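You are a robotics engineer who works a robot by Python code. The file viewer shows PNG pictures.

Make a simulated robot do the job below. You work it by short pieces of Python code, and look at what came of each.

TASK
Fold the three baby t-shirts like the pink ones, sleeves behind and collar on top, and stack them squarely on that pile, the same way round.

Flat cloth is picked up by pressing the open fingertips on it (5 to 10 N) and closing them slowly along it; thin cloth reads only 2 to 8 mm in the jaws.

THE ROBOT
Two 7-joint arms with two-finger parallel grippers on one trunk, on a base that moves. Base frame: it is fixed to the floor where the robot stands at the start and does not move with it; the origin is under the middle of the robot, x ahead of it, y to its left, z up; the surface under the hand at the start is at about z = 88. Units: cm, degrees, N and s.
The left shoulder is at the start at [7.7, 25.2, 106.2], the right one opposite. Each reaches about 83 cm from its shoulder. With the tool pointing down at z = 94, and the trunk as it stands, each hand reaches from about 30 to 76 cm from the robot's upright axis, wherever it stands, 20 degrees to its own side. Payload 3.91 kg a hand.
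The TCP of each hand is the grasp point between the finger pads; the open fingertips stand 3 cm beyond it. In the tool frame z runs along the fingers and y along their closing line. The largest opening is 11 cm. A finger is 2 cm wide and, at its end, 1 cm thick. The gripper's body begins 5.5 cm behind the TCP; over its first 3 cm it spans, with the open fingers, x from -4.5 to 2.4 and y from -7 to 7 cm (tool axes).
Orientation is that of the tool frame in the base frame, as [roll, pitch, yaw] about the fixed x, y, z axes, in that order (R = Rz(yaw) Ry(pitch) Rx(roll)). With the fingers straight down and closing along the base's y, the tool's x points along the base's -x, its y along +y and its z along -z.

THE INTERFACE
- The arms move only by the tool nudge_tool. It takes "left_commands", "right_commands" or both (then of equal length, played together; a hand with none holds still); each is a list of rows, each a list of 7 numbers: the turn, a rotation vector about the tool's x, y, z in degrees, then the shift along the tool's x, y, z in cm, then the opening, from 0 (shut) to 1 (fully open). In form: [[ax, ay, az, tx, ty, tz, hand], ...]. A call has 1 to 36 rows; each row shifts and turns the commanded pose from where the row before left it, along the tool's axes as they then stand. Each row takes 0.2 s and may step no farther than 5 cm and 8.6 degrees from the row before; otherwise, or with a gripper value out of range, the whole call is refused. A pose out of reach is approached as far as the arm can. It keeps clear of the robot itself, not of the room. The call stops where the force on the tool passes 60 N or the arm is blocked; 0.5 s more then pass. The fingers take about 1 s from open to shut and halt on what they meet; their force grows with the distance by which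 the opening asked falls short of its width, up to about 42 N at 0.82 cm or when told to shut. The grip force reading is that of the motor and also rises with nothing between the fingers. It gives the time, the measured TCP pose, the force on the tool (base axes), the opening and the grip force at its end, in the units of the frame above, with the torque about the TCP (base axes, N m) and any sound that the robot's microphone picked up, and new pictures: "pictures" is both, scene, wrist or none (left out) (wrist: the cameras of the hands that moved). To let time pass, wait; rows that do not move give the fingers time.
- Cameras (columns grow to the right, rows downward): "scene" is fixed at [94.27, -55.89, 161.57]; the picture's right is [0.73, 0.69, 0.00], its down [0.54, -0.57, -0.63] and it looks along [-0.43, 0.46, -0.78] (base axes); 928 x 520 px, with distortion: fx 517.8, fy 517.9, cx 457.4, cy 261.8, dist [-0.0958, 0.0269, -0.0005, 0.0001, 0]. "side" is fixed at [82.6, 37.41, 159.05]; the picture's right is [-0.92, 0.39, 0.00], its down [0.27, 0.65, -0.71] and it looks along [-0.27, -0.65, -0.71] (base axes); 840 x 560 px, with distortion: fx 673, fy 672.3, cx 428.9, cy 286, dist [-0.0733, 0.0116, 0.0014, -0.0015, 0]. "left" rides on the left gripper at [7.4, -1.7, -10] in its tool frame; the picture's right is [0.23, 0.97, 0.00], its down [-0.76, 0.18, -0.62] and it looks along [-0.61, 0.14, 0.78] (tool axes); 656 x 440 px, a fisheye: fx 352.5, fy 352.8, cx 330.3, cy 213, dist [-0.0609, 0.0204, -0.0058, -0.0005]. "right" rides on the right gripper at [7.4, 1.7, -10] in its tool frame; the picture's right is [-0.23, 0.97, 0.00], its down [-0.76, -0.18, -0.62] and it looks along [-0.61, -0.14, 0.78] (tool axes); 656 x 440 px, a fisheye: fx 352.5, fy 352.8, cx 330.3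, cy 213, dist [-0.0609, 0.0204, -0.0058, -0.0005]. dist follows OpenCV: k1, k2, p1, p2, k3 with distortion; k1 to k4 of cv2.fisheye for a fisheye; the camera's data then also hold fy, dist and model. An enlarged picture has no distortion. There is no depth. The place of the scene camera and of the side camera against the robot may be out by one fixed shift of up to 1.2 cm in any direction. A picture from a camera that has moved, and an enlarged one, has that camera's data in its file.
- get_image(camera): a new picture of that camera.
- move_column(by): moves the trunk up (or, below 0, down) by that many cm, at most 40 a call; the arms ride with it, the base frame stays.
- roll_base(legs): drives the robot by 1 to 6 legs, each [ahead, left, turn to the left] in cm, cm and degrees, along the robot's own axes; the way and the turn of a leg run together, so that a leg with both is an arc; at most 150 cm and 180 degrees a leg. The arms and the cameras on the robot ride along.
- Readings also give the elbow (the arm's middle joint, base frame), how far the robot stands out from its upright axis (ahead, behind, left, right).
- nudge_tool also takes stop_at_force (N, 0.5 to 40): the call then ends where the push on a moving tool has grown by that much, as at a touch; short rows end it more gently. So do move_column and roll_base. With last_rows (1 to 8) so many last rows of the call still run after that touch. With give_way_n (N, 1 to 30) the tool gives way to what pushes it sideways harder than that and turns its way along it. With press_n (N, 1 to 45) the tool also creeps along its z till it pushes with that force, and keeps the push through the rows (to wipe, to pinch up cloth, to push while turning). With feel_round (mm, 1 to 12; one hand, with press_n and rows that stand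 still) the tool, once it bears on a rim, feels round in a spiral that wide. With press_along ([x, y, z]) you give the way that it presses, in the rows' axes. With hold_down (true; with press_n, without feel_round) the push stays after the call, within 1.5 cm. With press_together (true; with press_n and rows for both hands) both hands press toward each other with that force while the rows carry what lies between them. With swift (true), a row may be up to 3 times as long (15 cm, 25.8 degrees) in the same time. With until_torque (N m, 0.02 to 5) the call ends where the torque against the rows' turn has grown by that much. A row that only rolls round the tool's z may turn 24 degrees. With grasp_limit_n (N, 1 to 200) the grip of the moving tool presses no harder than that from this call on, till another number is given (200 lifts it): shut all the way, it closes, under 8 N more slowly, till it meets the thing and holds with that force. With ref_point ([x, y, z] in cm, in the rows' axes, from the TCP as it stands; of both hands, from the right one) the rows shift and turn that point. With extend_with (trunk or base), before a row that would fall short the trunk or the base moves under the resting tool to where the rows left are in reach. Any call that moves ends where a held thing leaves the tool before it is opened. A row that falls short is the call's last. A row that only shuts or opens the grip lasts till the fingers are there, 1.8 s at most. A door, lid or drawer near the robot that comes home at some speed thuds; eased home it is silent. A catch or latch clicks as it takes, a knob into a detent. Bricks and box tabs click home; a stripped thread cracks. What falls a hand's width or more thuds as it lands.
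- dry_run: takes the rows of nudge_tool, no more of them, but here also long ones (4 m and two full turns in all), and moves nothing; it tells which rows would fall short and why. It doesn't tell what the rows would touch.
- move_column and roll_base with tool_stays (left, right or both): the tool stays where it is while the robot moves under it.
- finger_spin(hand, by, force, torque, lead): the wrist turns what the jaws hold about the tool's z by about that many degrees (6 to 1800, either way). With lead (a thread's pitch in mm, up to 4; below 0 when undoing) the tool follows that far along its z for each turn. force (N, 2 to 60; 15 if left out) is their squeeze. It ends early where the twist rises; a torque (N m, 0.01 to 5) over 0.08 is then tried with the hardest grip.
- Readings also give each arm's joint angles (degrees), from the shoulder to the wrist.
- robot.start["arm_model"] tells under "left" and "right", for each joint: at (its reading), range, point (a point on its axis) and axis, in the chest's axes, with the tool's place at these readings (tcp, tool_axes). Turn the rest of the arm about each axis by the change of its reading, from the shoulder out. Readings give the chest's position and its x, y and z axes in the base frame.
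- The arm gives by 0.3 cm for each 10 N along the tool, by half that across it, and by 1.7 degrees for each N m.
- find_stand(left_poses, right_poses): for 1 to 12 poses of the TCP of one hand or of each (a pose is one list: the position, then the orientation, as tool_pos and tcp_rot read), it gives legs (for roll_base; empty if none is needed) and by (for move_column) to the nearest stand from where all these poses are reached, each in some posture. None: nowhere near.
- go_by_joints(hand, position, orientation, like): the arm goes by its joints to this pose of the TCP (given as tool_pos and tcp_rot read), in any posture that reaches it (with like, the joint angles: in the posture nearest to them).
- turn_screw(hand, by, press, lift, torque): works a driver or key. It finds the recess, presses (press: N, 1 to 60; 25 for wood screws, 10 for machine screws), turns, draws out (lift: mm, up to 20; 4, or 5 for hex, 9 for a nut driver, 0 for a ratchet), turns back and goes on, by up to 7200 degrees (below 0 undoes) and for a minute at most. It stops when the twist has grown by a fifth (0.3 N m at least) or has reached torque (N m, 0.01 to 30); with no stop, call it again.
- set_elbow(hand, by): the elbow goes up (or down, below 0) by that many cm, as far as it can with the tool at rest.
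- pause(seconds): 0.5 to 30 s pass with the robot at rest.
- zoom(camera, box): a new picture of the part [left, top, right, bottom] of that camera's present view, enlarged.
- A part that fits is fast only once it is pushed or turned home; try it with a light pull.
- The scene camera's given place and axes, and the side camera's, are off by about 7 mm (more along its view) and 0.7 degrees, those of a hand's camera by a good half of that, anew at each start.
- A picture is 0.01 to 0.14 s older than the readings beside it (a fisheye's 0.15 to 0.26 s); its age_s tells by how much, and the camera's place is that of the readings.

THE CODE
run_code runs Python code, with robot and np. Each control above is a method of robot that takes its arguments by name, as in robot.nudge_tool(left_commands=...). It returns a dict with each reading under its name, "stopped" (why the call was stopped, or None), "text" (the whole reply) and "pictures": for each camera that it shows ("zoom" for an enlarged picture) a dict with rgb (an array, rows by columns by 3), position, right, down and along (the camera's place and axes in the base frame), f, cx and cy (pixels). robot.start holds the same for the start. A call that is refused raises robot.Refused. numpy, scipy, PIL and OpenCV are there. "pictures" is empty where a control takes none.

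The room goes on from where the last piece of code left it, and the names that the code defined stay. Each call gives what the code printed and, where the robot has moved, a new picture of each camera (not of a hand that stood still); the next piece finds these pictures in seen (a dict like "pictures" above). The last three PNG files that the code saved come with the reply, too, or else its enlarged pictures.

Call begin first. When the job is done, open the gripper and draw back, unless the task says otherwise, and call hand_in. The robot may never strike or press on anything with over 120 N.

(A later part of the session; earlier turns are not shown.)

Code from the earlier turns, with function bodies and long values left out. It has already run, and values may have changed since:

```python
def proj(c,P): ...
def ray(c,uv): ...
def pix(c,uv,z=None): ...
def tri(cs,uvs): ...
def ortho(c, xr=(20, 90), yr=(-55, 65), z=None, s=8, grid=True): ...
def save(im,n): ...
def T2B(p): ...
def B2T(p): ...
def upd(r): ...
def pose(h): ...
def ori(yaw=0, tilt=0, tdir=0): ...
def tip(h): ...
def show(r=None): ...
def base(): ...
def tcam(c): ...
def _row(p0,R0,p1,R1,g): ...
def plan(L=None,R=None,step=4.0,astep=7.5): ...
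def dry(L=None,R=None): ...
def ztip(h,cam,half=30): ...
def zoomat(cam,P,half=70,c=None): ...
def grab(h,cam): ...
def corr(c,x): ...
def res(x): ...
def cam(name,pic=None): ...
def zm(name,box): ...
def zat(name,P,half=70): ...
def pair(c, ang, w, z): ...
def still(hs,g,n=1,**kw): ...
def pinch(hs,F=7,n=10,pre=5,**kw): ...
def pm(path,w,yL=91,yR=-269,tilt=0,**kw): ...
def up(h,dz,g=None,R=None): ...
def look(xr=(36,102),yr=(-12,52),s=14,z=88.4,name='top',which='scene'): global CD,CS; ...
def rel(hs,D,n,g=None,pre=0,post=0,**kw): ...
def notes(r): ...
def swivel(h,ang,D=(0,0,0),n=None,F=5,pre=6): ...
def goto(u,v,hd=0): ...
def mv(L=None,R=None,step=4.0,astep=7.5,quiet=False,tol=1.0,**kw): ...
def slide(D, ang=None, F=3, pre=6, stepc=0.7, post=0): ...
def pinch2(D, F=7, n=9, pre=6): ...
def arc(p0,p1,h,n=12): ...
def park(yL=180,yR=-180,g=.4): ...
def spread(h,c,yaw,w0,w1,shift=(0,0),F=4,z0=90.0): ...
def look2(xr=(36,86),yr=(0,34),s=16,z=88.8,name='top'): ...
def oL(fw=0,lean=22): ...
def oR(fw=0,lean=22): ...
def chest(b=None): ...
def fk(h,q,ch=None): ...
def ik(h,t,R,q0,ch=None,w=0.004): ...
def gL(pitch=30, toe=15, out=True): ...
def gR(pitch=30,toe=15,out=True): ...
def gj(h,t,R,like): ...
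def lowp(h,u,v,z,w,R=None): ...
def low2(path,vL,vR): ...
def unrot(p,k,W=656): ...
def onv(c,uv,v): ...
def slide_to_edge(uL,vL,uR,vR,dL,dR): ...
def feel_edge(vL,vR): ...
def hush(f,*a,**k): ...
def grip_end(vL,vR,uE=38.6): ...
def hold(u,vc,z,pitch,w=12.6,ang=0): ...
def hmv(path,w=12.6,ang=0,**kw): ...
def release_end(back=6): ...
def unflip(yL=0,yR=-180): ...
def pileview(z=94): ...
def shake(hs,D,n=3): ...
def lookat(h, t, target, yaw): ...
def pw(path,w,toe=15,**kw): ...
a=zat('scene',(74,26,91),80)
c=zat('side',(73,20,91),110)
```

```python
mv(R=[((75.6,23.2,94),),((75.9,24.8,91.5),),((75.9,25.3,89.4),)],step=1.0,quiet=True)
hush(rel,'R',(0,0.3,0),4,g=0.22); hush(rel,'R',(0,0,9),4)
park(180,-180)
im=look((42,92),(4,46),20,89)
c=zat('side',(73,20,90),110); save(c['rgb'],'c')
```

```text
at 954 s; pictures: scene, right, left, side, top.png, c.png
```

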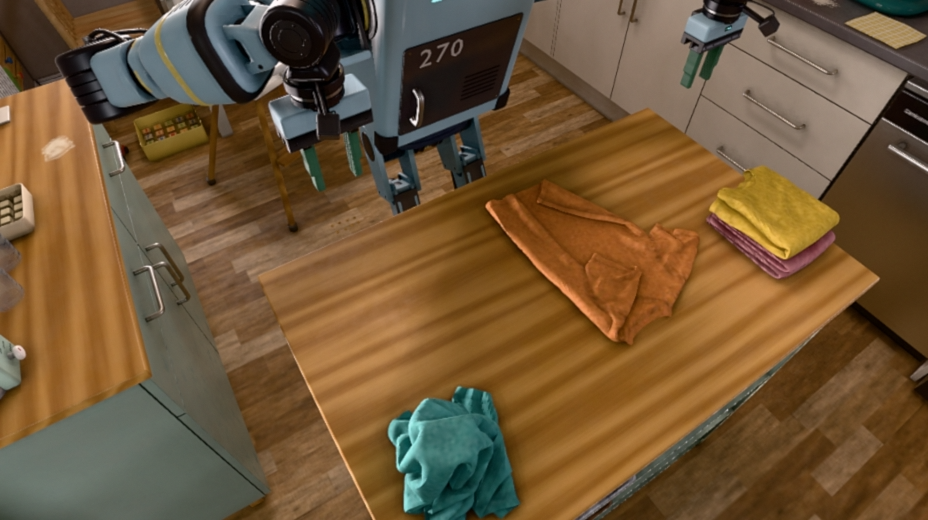

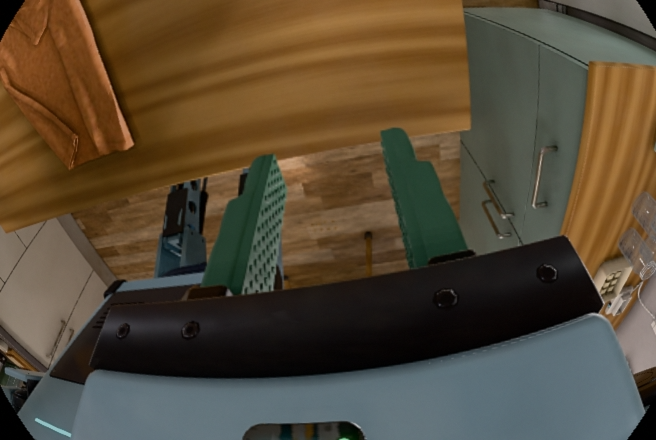

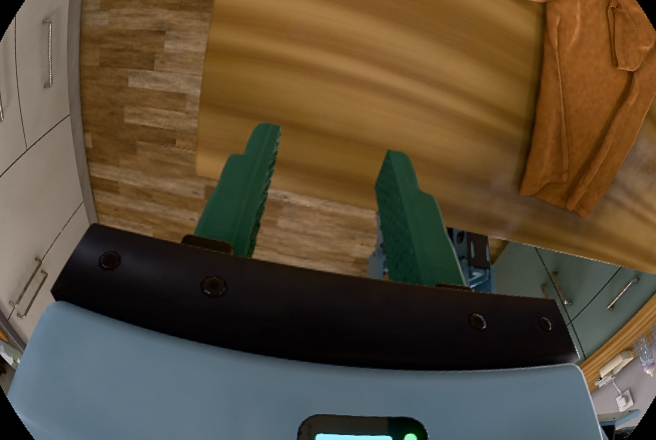

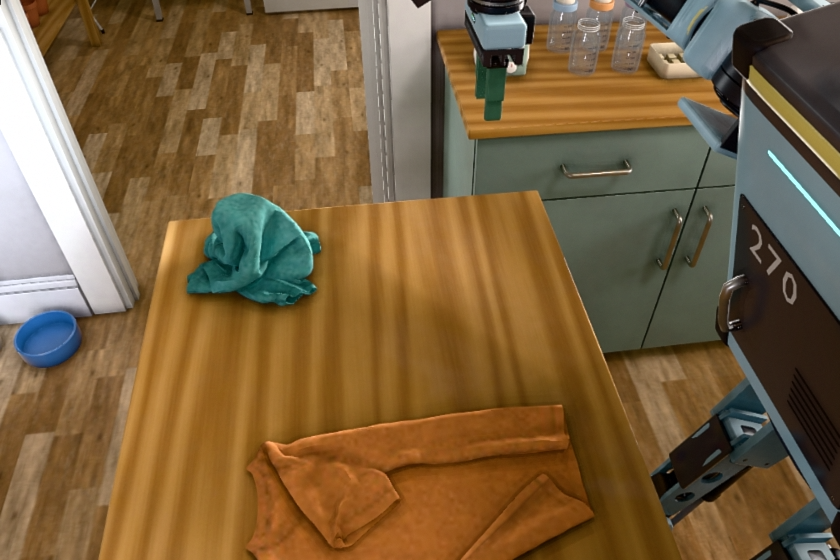

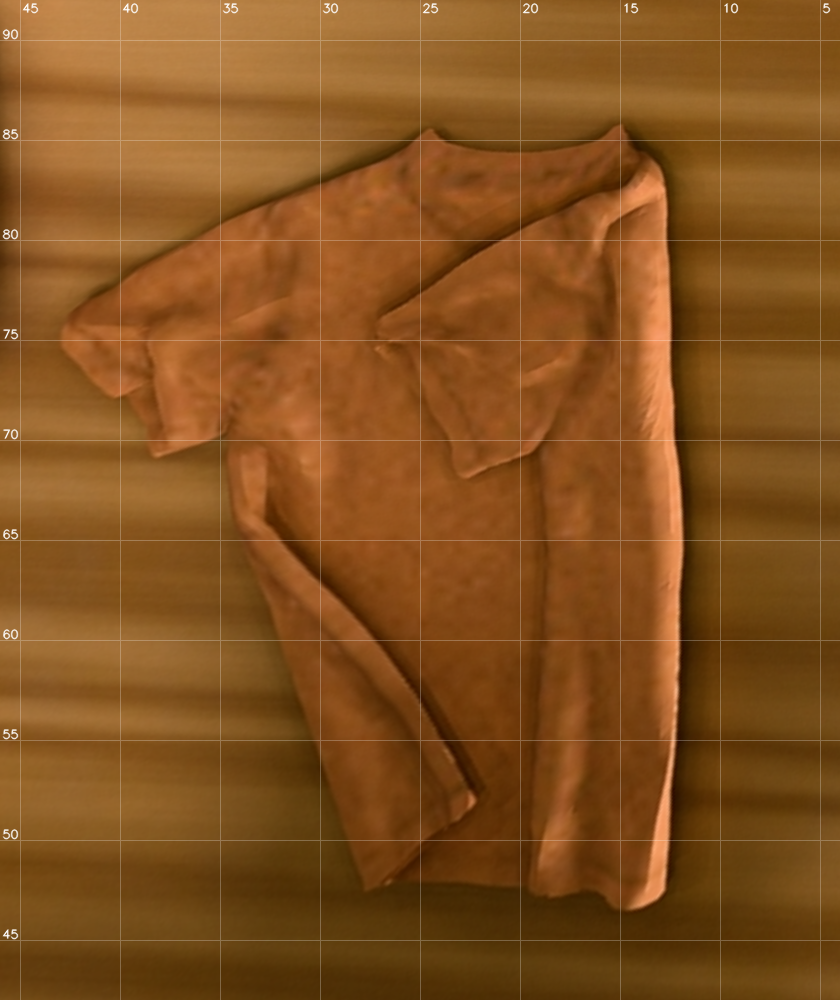

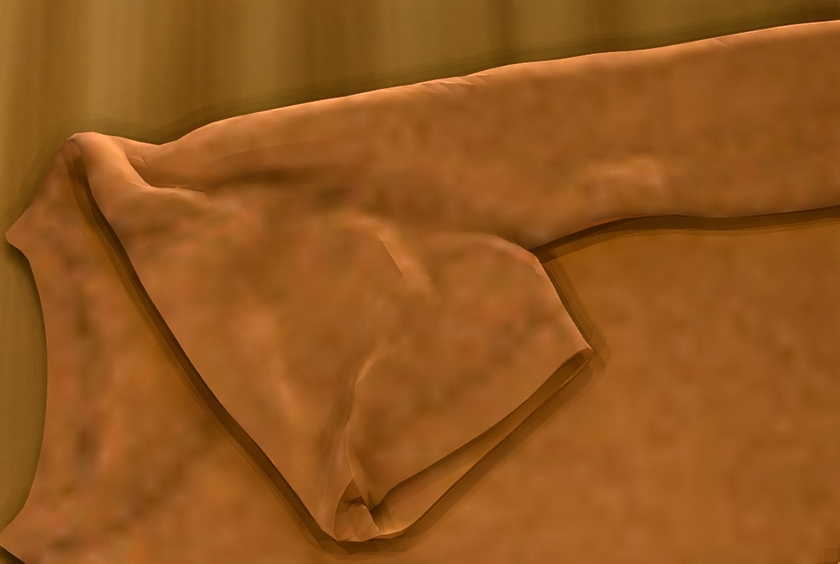

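```python
goto(17,34.6,0); goto(17,34.6,-20)
WR=[((52,16,102),ori(-150),0.22),((52.7,24.5,96),ori(-146),0.22),((52.7,24.5,91.8),)]
WL=[((66,48,106),ori(180),0.35),((75.3,41.0,98),ori(180),0.35),((75.3,41.0,91.5),)]
mv(WL,WR)
cl=cam('left'); cr=cam('right')
save(np.hstack([ortho(cl,(64,82),(33,49),88.6,30),ortho(cr,(44,62),(16,32),89.2,30)]),'a')
```

```text
base(T) [16.7 34.6] head 0.1 chest [ 18.1  34.5 123. ] [0.9335, -0.2379, -0.2683] trunk [-47.8, 3.6] out [48.3, 28.0, 62.5, 63.9]
base(T) [16.8 34.7] head -19.5 chest [ 18.   34.2 122.9] [0.7974, -0.5406, -0.2681] trunk [-47.8, 3.6] out [48.3, 28.0, 62.6, 63.8]
L tip [75.33 40.88 91.49] z [-0.  0. -1.] y [-0. -1. -0.] F [-0.6 -0.7  0.8] w 3.8 gf 0.0 q [111, 40, -114, 87, -85, 70, 65] elb [ 61.  66. 124.]
R tip [52.76 24.43 91.6 ] z [-0.  0. -1.] y [ 0.56 -0.83 -0.  ] F [-0.5  0.5  0. ] w 2.44 gf 0.0 q [103, 9, -102, 102, -96, 78, 41] elb [ 42.  -3. 120.]
at 961 s; pictures: scene, right, left, side, a.png
```

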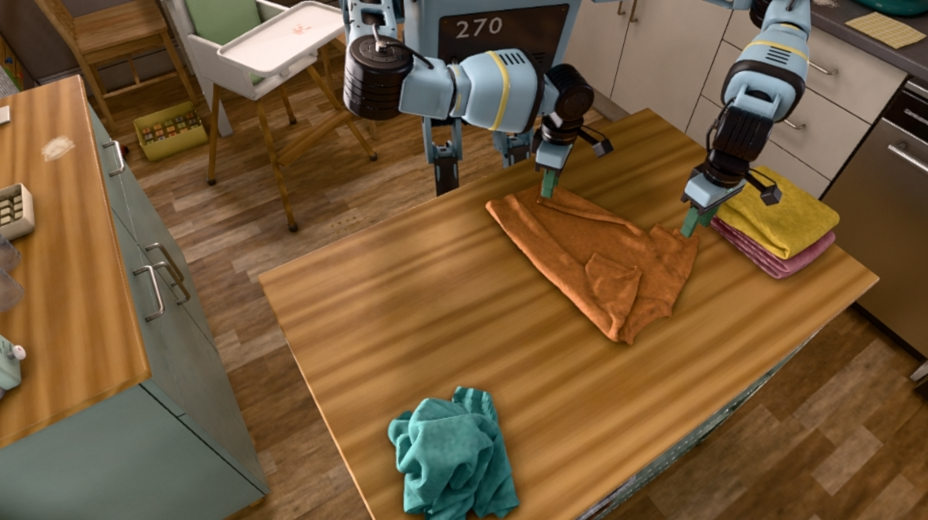

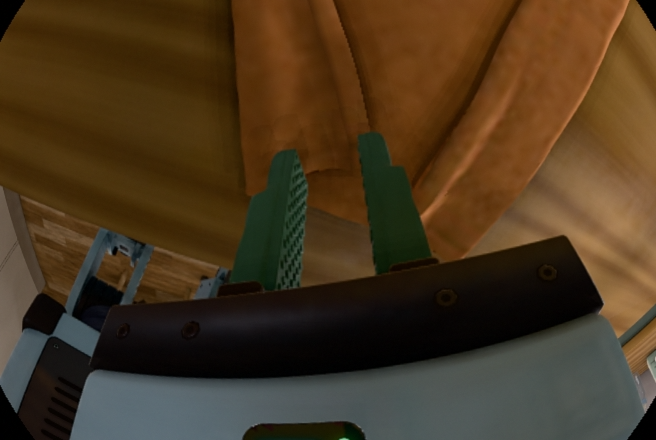

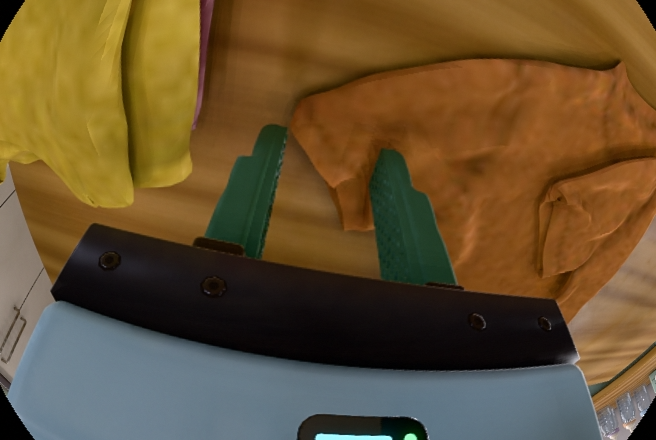

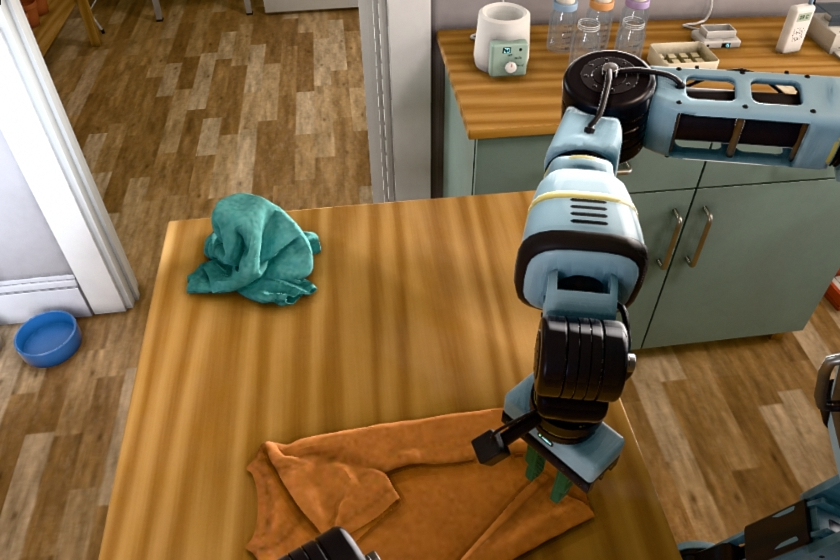

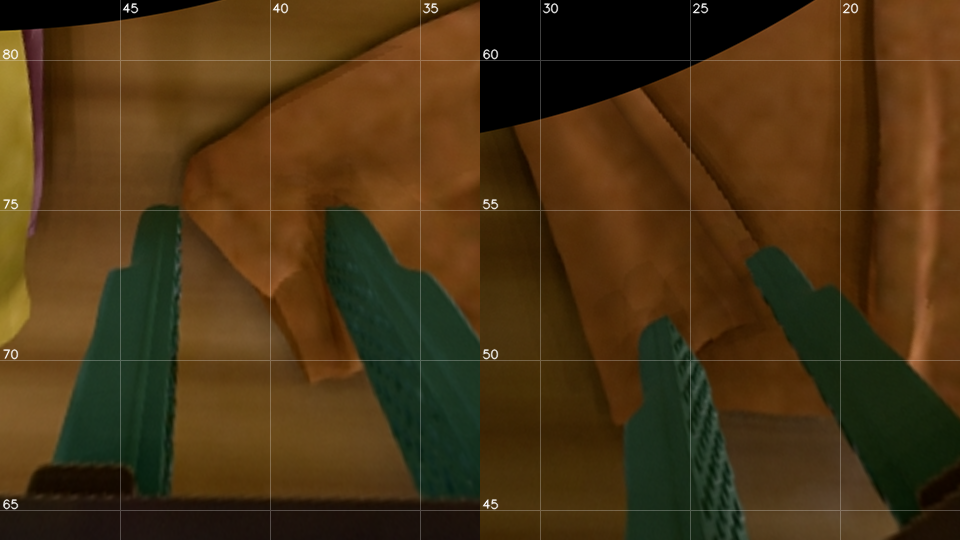

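```python
mv(L=[((75.8,41.7,91),None,0.29),((75.8,41.7,89.1),)],R=[((52.6,24.8,91),),((52.6,24.8,90.0),)],step=1,quiet=True)
pinch2({'L':(0,-1.5)},F=7)
pinch2({'R':(0,0)},F=3.5)
AL=arc((75.8,40.2,88.3),(76.2,17.7,90.8),8.8,12)
AR=[((52.6+(49.6-52.6)*s,24.8+(23.4-24.8)*s,z),ori(-146-34*s)) for s,z in zip([0,0,0.1,0.25,0.4,0.6,0.75,0.9,1,1,1,1],[89.2,89.8,90.3,90.6,90.8,90.8,90.6,90.4,90.2,90,89.8,89.6])]
mv(AL[:5],AR[:5],step=1.5)
a=zat('scene',(62,28,91),120); save(a['rgb'],'a')
```

```text
L tip [75.83 40.21 88.22] z [ 0. -0. -1.] y [-0. -1.  0.] F [0.5 1.4 7.5] w 0.27 gf 41.6 q [107, 37, -113, 83, -86, 67, 65] elb [ 61.  65. 122.]
R tip [52.53 24.74 90.19] z [-0.  0. -1.] y [ 0.56 -0.83 -0.  ] F [-0.2 -0.4  0.2] w 2.44 gf 0.0 q [101, 9, -103, 102, -97, 78, 41] elb [ 42.  -3. 119.]
L tip [75.83 40.21 88.22] z [ 0. -0. -1.] y [-0. -1.  0.] F [-0.4  1.5  6.7] w 0.27 gf 41.4 q [107, 37, -113, 83, -86, 67, 65] elb [ 61.  65. 122.]
R tip [52.41 24.73 88.35] z [ 0. -0. -1.] y [ 0.56 -0.83  0.  ] F [ 0.8 -0.3  3.6] w 0.2 gf 0.0 q [99, 8, -104, 101, -99, 76, 41] elb [ 42.  -3. 118.]
L tip [75.87 31.85 97.46] z [-0. -0. -1.] y [ 0. -1.  0.] F [-0.7  0.8 -0.4] w 0.27 gf 42.0 q [113, 27, -108, 76, -80, 78, 67] elb [ 62.  59. 126.]
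R tip [51.47 24.24 90.84] z [ 0. -0. -1.] y [ 0.35 -0.94  0.  ] F [ 0.1 -0.8 -0.8] w 0.0 gf 32.4 q [101, 10, -102, 105, -98, 79, 56] elb [ 41.  -4. 119.]
at 984 s; pictures: scene, right, left, side, a.png
```

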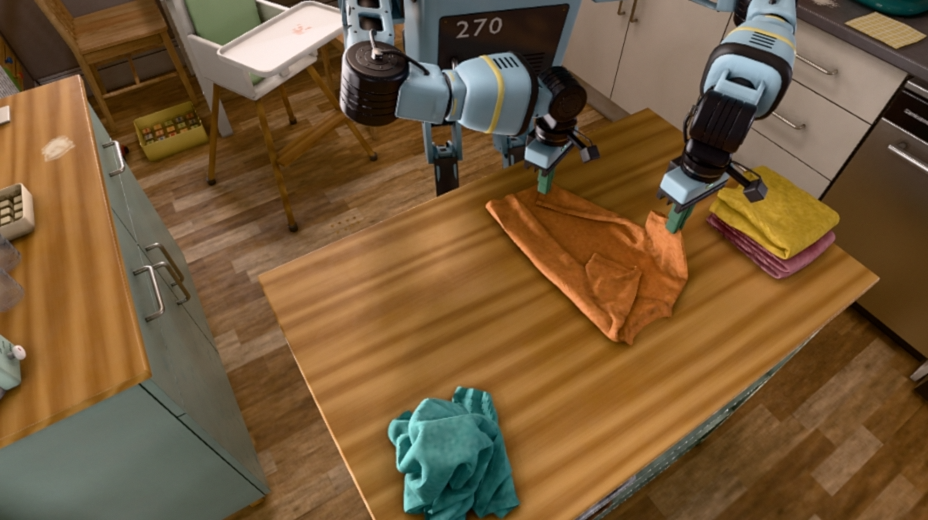

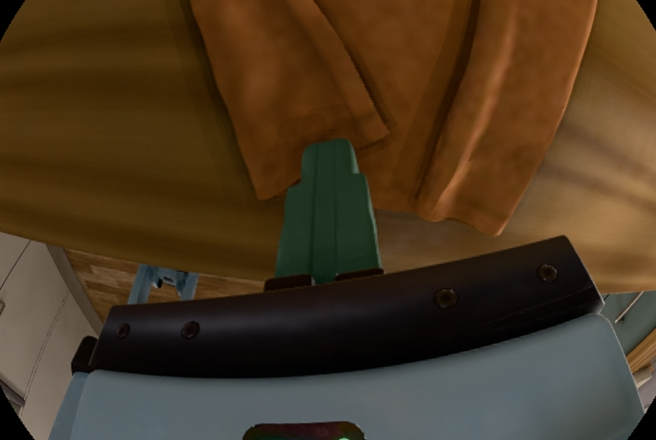

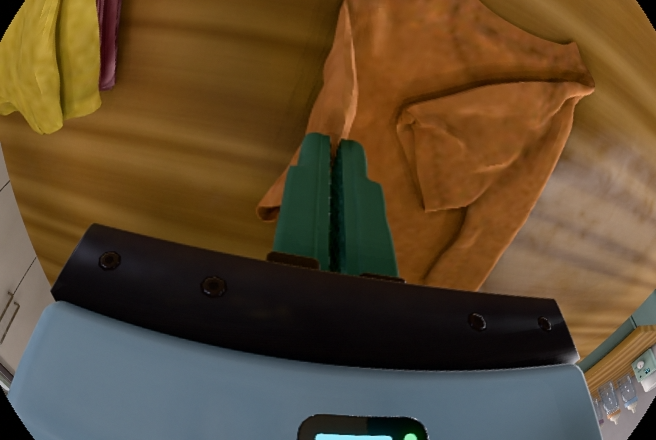

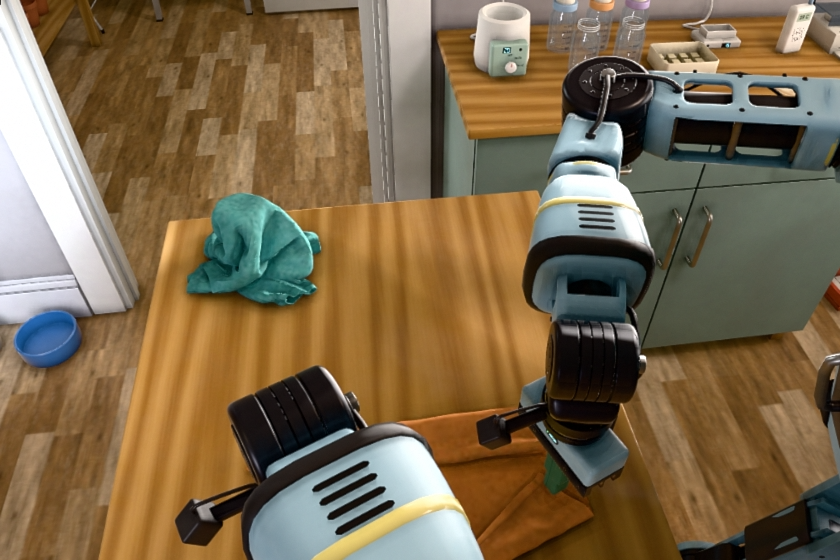

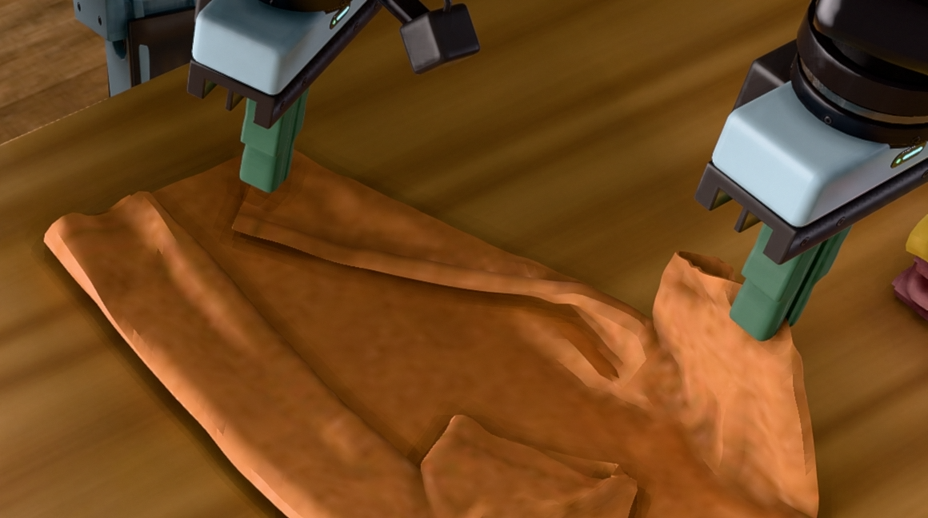

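```python
mv(R=[((52.6,24.2,91.3),ori(-146),0.27),((52.6,24.2,89.3),)],step=1,quiet=True)
pinch2({'R':(0,0)},F=6,pre=8)
mv(R=[((52.4,24.2,90.8),)],step=1)
a=zat('scene',(52,24,90),50); save(a['rgb'],'a')
```

```text
L tip [75.83 31.83 97.47] z [-0. -0. -1.] y [-0. -1.  0.] F [-0.9 -0.3  0.6] w 0.27 gf 42.1 q [113, 27, -108, 76, -80, 78, 67] elb [ 62.  59. 126.]
R tip [52.59 24.15 88.47] z [ 0.    0.01 -1.  ] y [ 0.56 -0.83 -0.01] F [0.2 0.1 6.5] w 0.45 gf 27.2 q [99, 10, -104, 101, -99, 77, 40] elb [ 42.  -4. 118.]
L tip [75.86 31.84 97.45] z [-0. -0. -1.] y [-0. -1.  0.] F [ 0.6  0.7 -0.7] w 0.27 gf 41.8 q [113, 27, -108, 76, -80, 78, 67] elb [ 62.  59. 126.]
R tip [52.43 24.28 90.51] z [-0.    0.01 -1.  ] y [ 0.56 -0.83 -0.01] F [ 0.7 -0.6  0.3] w 0.44 gf 27.2 q [101, 10, -102, 103, -98, 78, 40] elb [ 41.  -4. 119.]
at 993 s; pictures: scene, right, side, a.png
```

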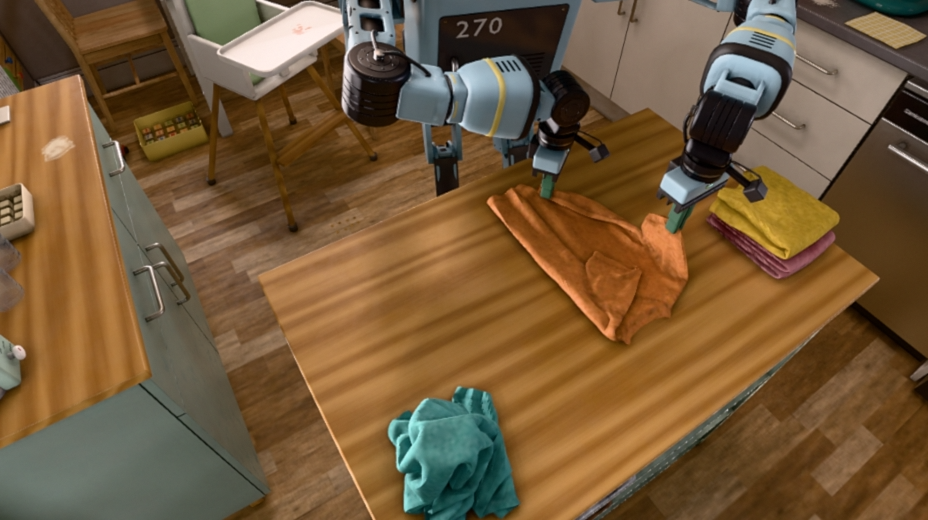

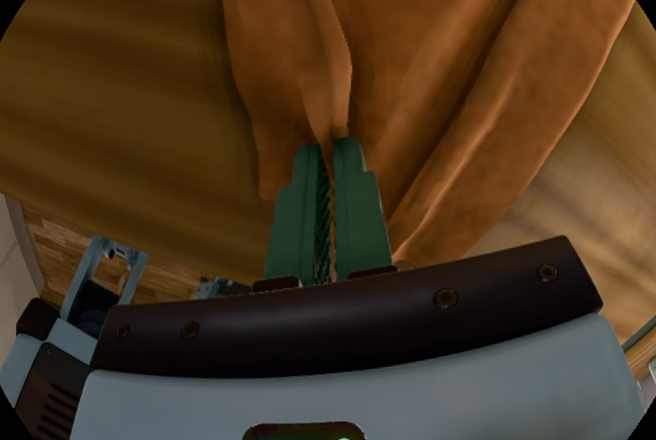

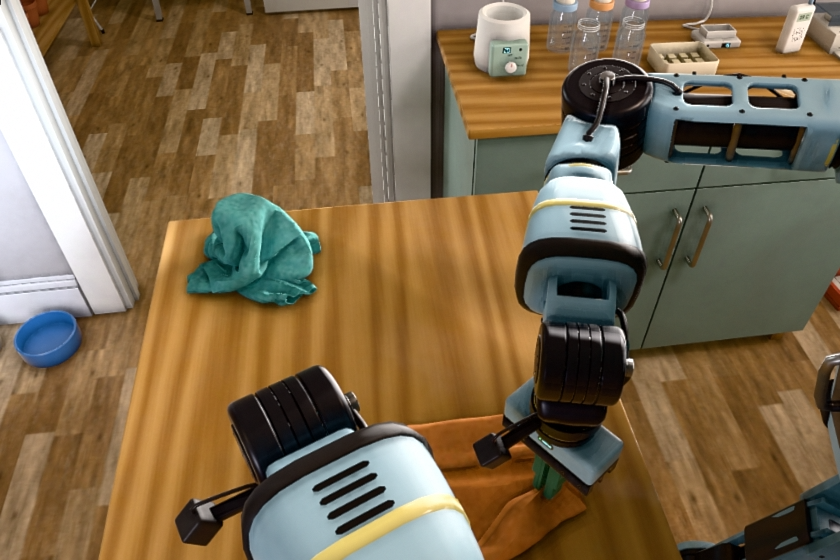

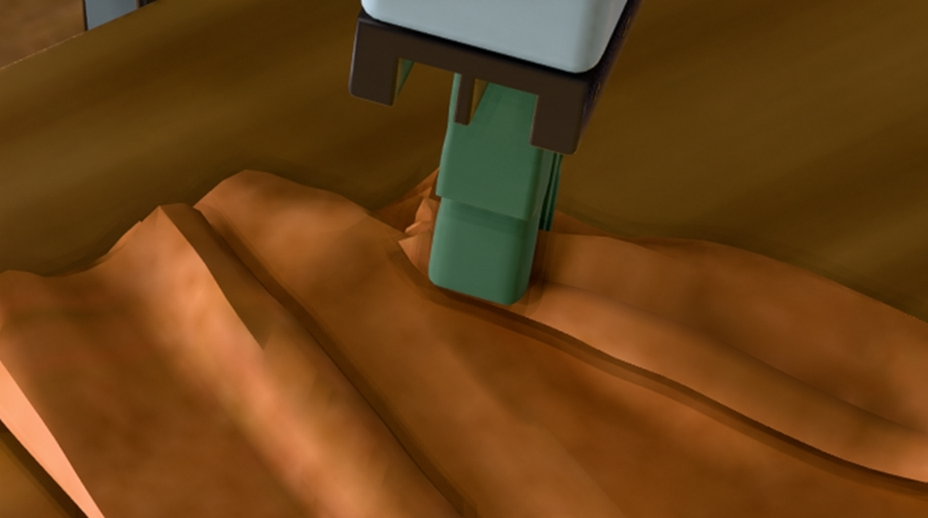

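```python
AR2=[((52.4+(49.8-52.4)*s,24.2+(24.2-24.2)*s,z),ori(-146-34*s)) for s,z in zip([0.15,0.3,0.5,0.7,0.85,1,1],[91,91.2,91.2,91,90.6,90.2,89.8])]
mv(AL[5:],AR2,step=1.5)
cr=cam('right'); cl=cam('left'); save(np.hstack([ortho(cl,(64,84),(10,32),89.3,25),ortho(cr,(42,62),(10,32),89,25)]),'b')
a=zat('scene',(64,24,90),130); save(a['rgb'],'a')
```

```text
L tip [76.2  17.63 90.8 ] z [-0. -0. -1.] y [-0. -1.  0.] F [-0.1 -0.7 -0.7] w 0.27 gf 42.0 q [101, -4, -106, 34, -80, 78, 57] elb [ 57.  41. 119.]
R tip [49.79 24.16 89.77] z [ 0. -0. -1.] y [ 0. -1.  0.] F [ 0.1  0.2 -0.4] w 0.42 gf 27.2 q [98, 12, -101, 108, -101, 80, 78] elb [ 41.  -5. 117.]
at 997 s; pictures: scene, right, left, side, b.png, a.png
```

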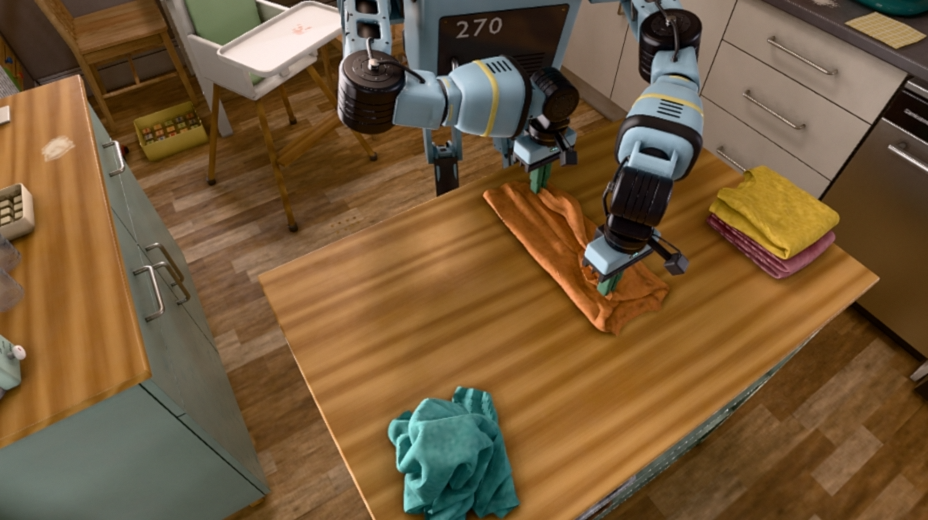

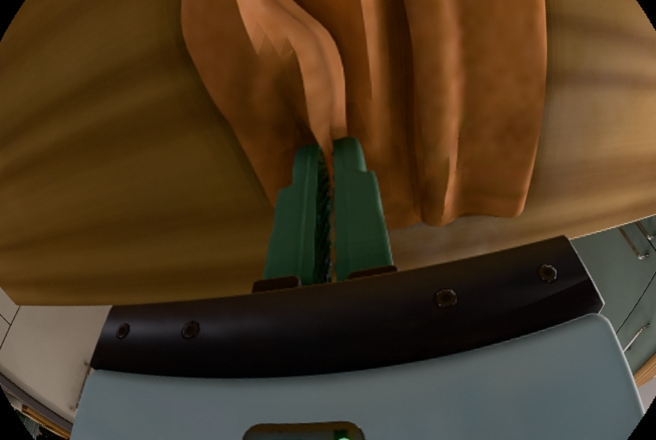

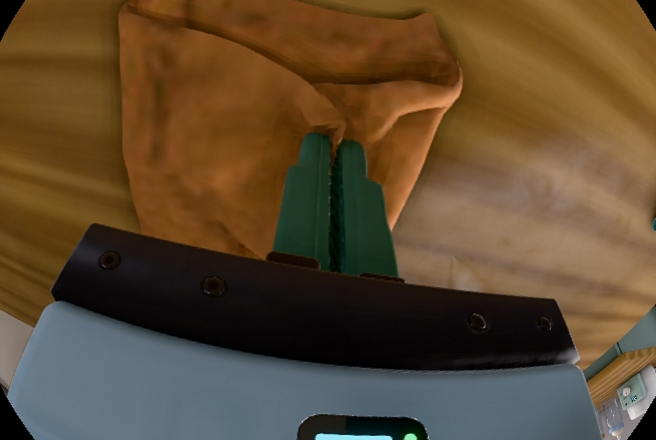

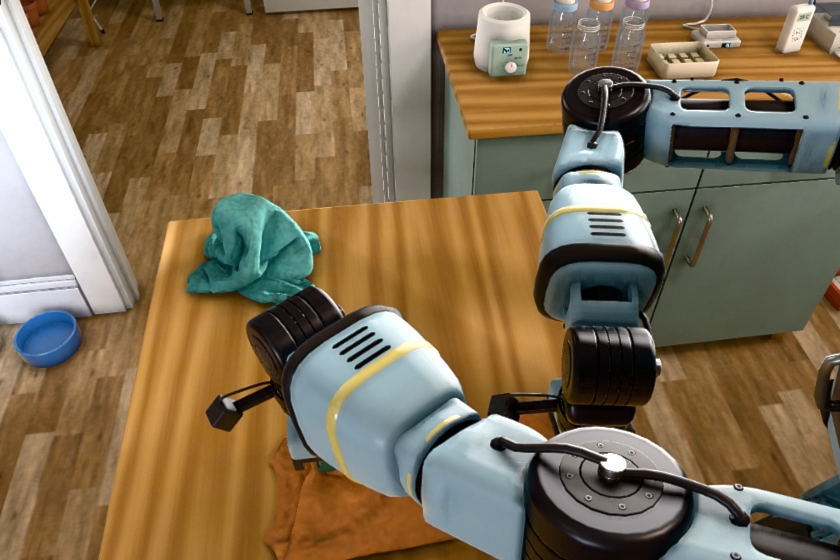

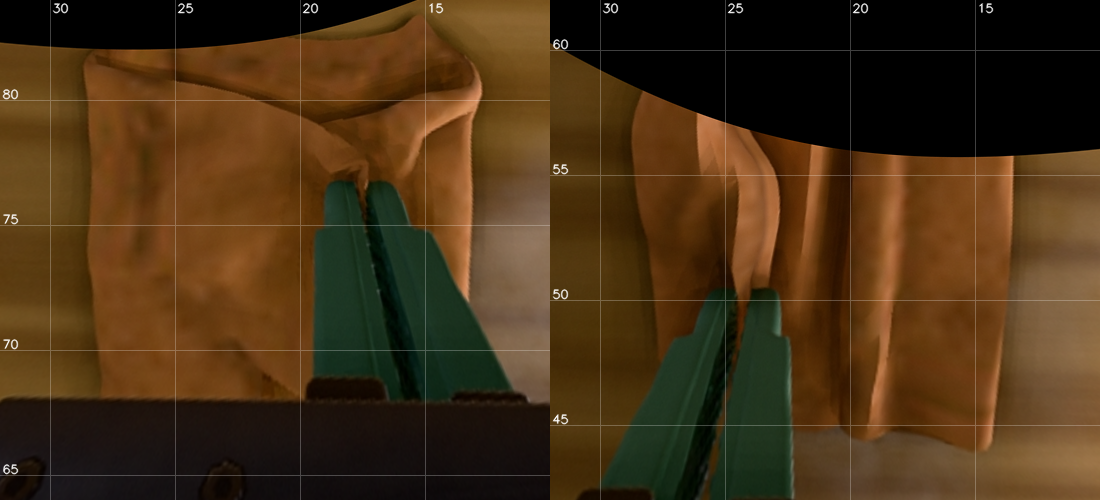

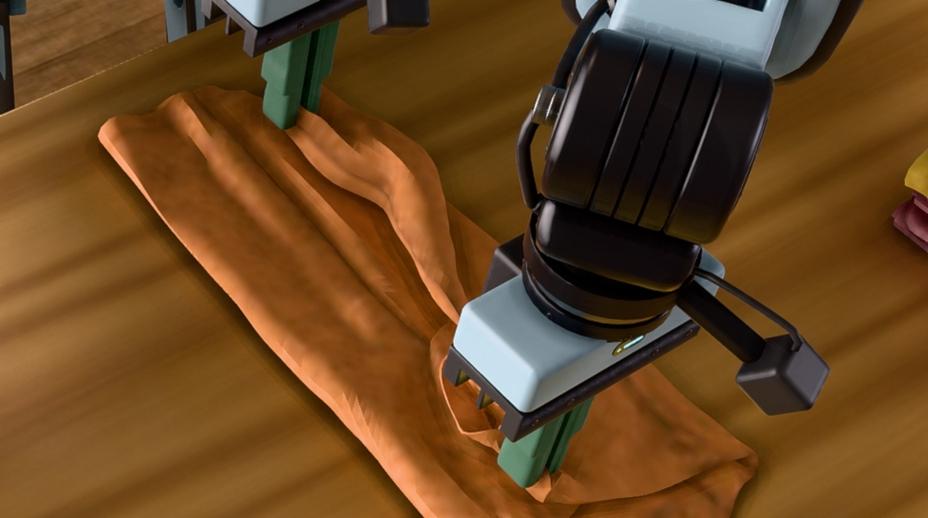

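```python
hush(rel,'LR',[(0,-0.4,0),(0,0,0)],5,g=0.22)
hush(rel,'LR',[(0,-0.8,-0.4),(0,0,0.5)],2)
hush(rel,'LR',[(0,-2.6,0),(0,0,3)],5)
hush(rel,'LR',(0,0,8),4)
park(180,-180)
im=look((40,90),(4,40),20,89)
c=zat('side',(56,20,90),130); save(c['rgb'],'c')
```

```text
at 1005 s; pictures: scene, right, left, side, top.png, c.png
```

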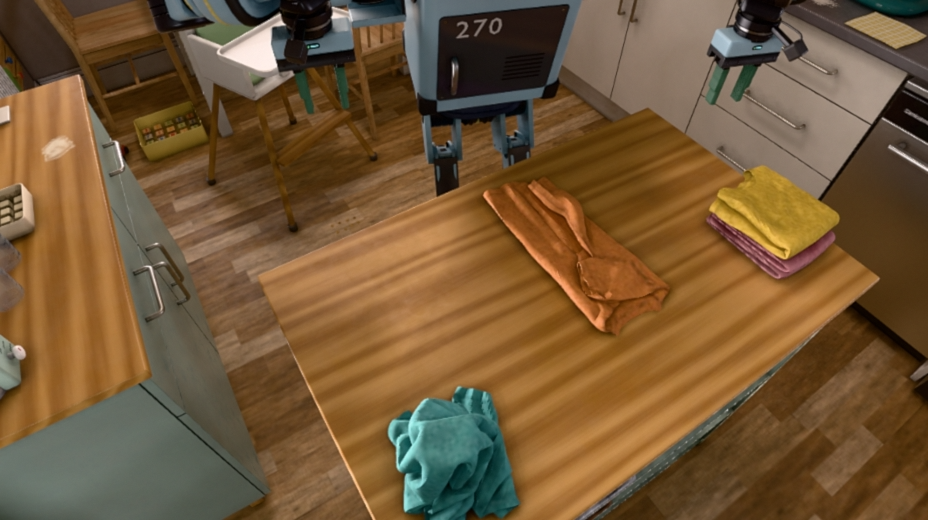

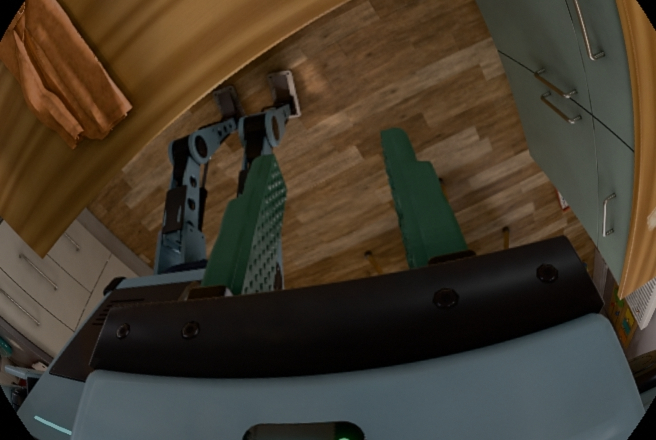

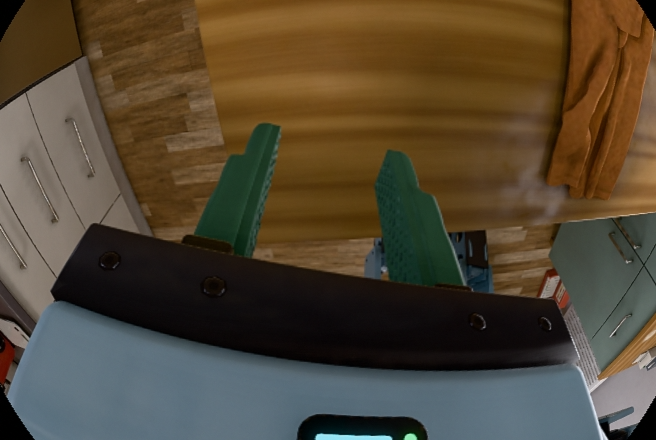

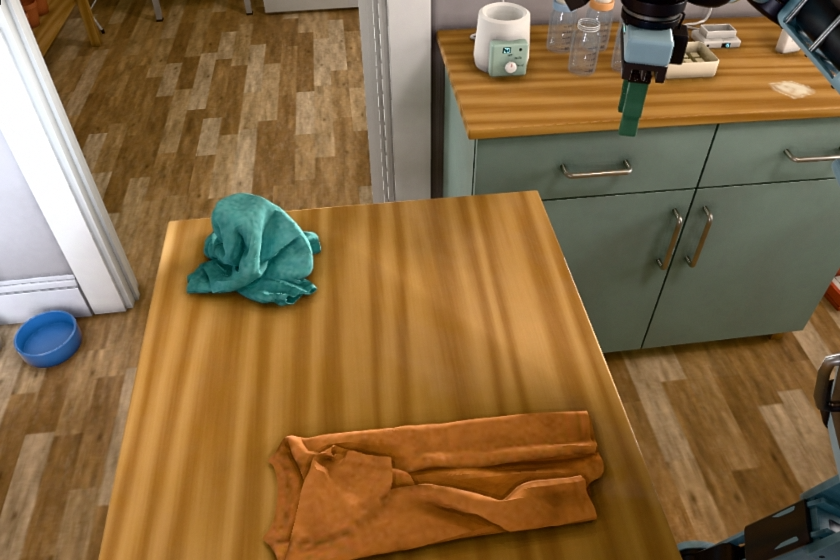

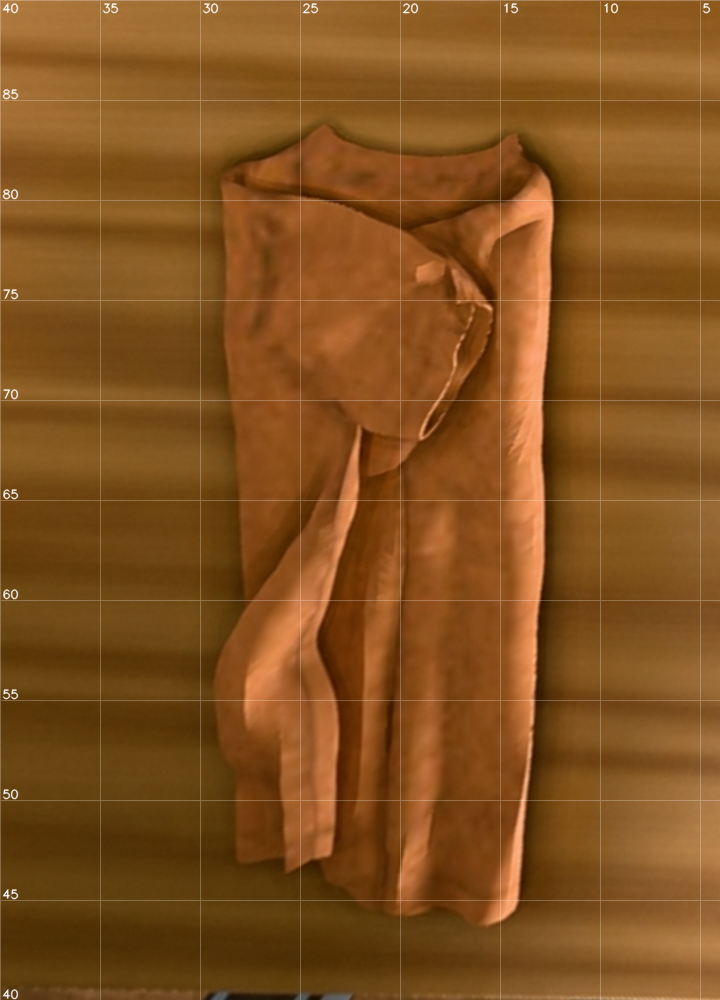

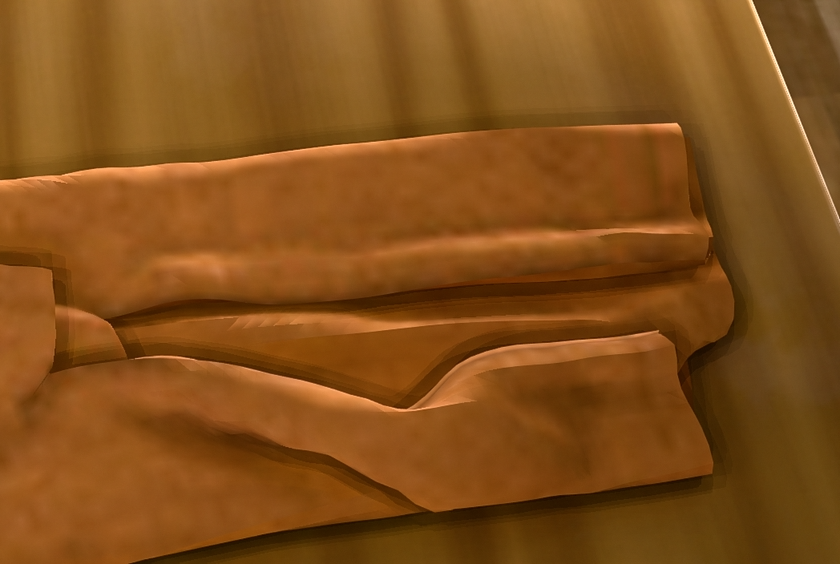

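```python
WL=[((70,34,104),ori(180),0.6),((72,23,96),ori(180),0.6),((72,23,90.5),)]
WR=[((48,16,104),ori(-180),0.),((49,26.6,96),ori(-180),0.),((49,26.6,90.5),)]
mv(WL,WR,quiet=True)
r=still('L',0.6,8,press_n=5,hold_down=True); show(r)
slide({'R':(-3.0,0.2)},F=3,pre=9,stepc=0.3)
hush(rel,'R',(0,0,5),3)
a=zat('scene',(54,22,90),80); save(a['rgb'],'a')
cr=cam('right'); save(ortho(cr,(40,62),(10,32),89,25),'b')
```

```text
L tip [72.21 22.99 88.69] z [ 0.  0. -1.] y [-0.01 -1.   -0.  ] F [1.  1.1 1.9] w 6.55 gf 0.1 q [104, 12, -110, 66, -83, 71, 73] elb [ 61.  50. 120.]
R tip [49.06 26.66 90.64] z [ 0. -0. -1.] y [ 0. -1.  0.] F [ 1.2 -0.4 -0.2] w 0.02 gf 30.0 q [100, 8, -102, 108, -99, 80, 82] elb [ 42.  -3. 119.]
L tip [72.09 22.91 88.7 ] z [ 0.  0. -1.] y [-0.01 -1.   -0.  ] F [0.7 0.3 5. ] w 6.54 gf 0.1 q [104, 12, -110, 66, -83, 71, 73] elb [ 61.  50. 120.]
R tip [46.02 27.01 88.68] z [ 0. -0. -1.] y [ 0. -1.  0.] F [0.4 0.2 1.2] w 0.02 gf 30.5 q [98, 8, -104, 113, -103, 79, 87] elb [ 42.  -3. 117.]
at 1017 s; pictures: scene, right, left, side, a.png, b.png
```

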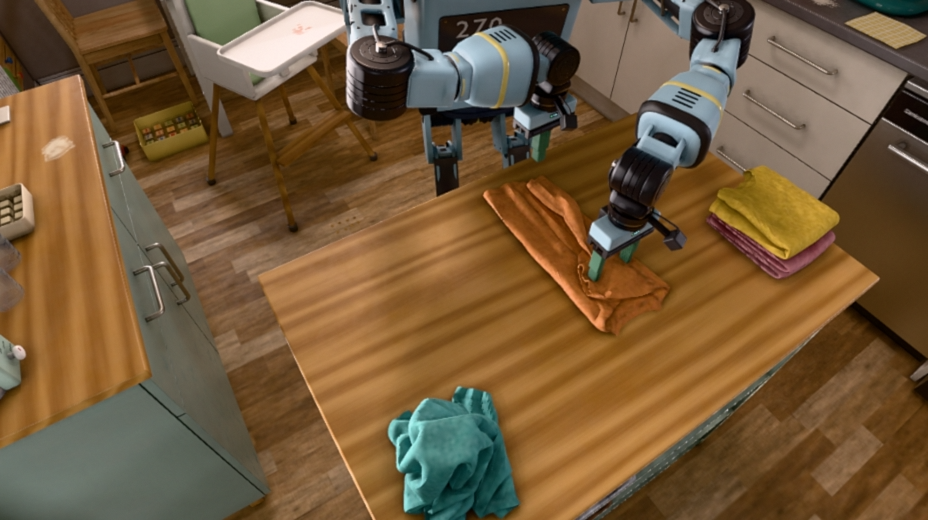

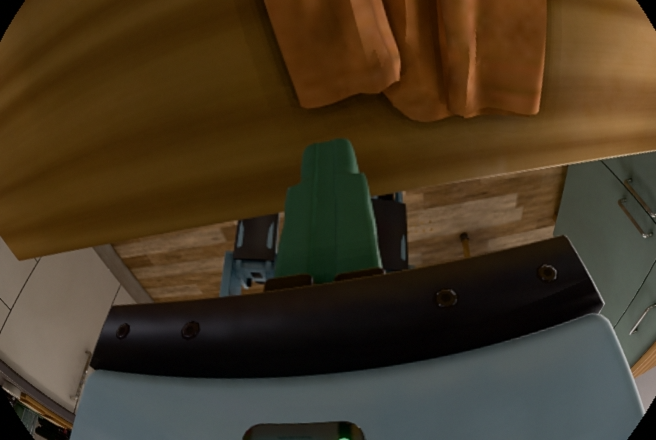

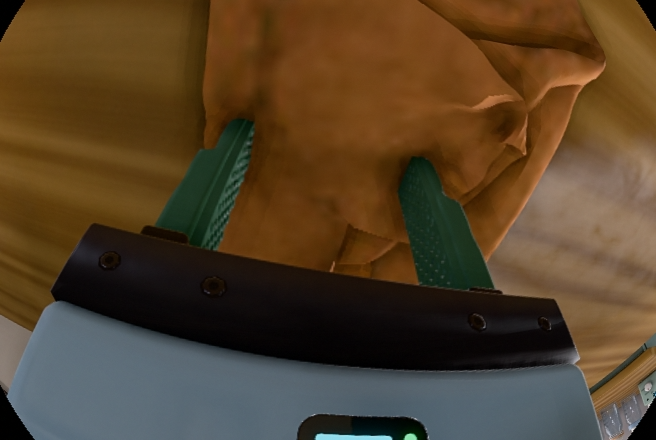

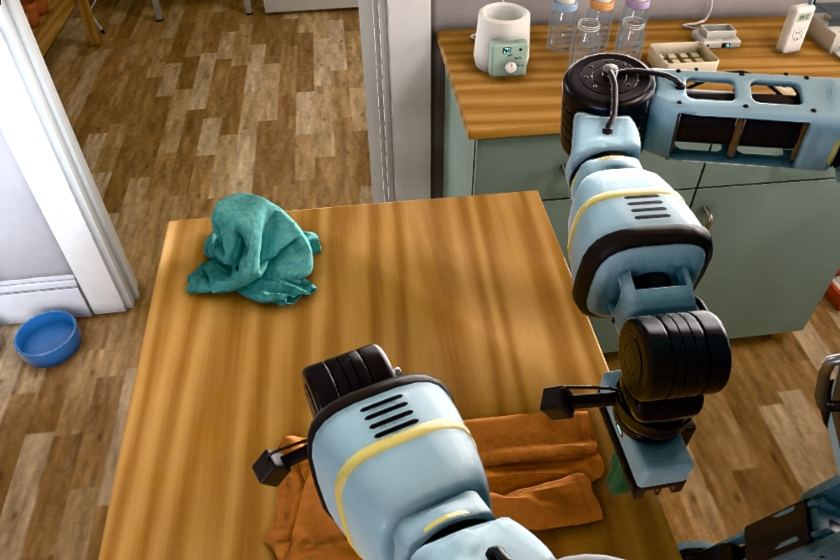

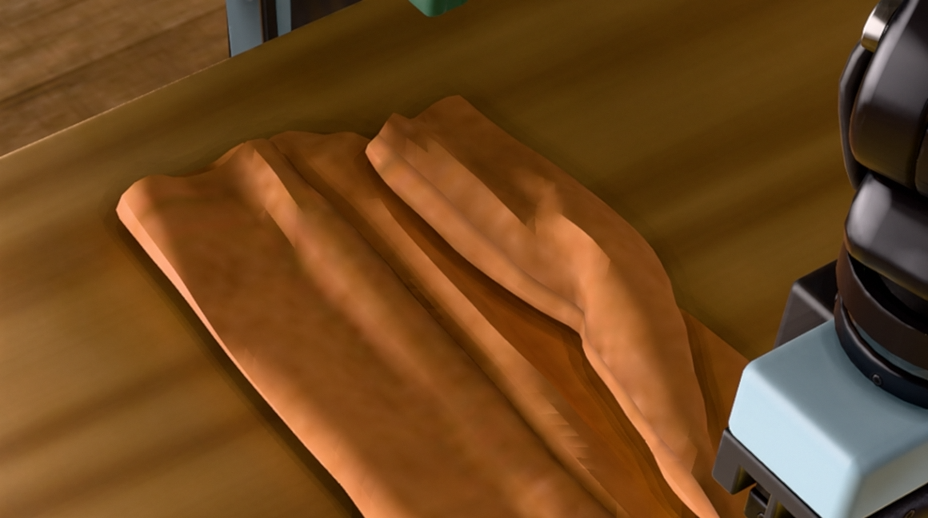

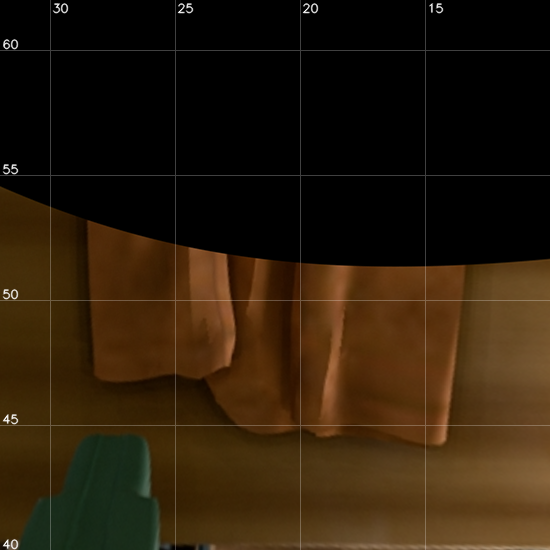

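```python
mv(R=[((50,26.4,93),),((50,26.4,89.6),)],step=1.5,quiet=True)
r=still('R',0.,10,press_n=4); show(r)
slide({'R':(-2.6,0.3)},F=4,pre=2,stepc=0.25,post=2)
a=zat('scene',(54,22,90),80); save(a['rgb'],'a')
cr=cam('right'); save(ortho(cr,(40,62),(10,32),89,25),'b')
```

```text
L tip [72.09 22.91 88.7 ] z [ 0.  0. -1.] y [-0.01 -1.   -0.  ] F [-0.5  0.8  3.8] w 6.54 gf 0.0 q [104, 12, -110, 66, -83, 71, 73] elb [ 61.  50. 120.]
R tip [50.08 26.39 88.38] z [ 0. -0. -1.] y [ 0. -1.  0.] F [ 0.2 -1.5  5.1] w 0.02 gf 30.3 q [97, 7, -103, 105, -102, 79, 80] elb [ 42.  -2. 117.]
L tip [72.08 22.91 88.69] z [ 0.  0. -1.] y [-0.01 -1.   -0.  ] F [-0.1  1.2  4.8] w 6.54 gf 0.0 q [104, 12, -110, 66, -83, 71, 73] elb [ 61.  50. 120.]
R tip [47.63 26.76 88.43] z [ 0.01 -0.   -1.  ] y [ 0. -1.  0.] F [ 2.4 -0.9  2. ] w 0.02 gf 30.4 q [97, 8, -103, 110, -103, 80, 84] elb [ 42.  -3. 117.]
at 1024 s; pictures: scene, right, side, a.png, b.png
```

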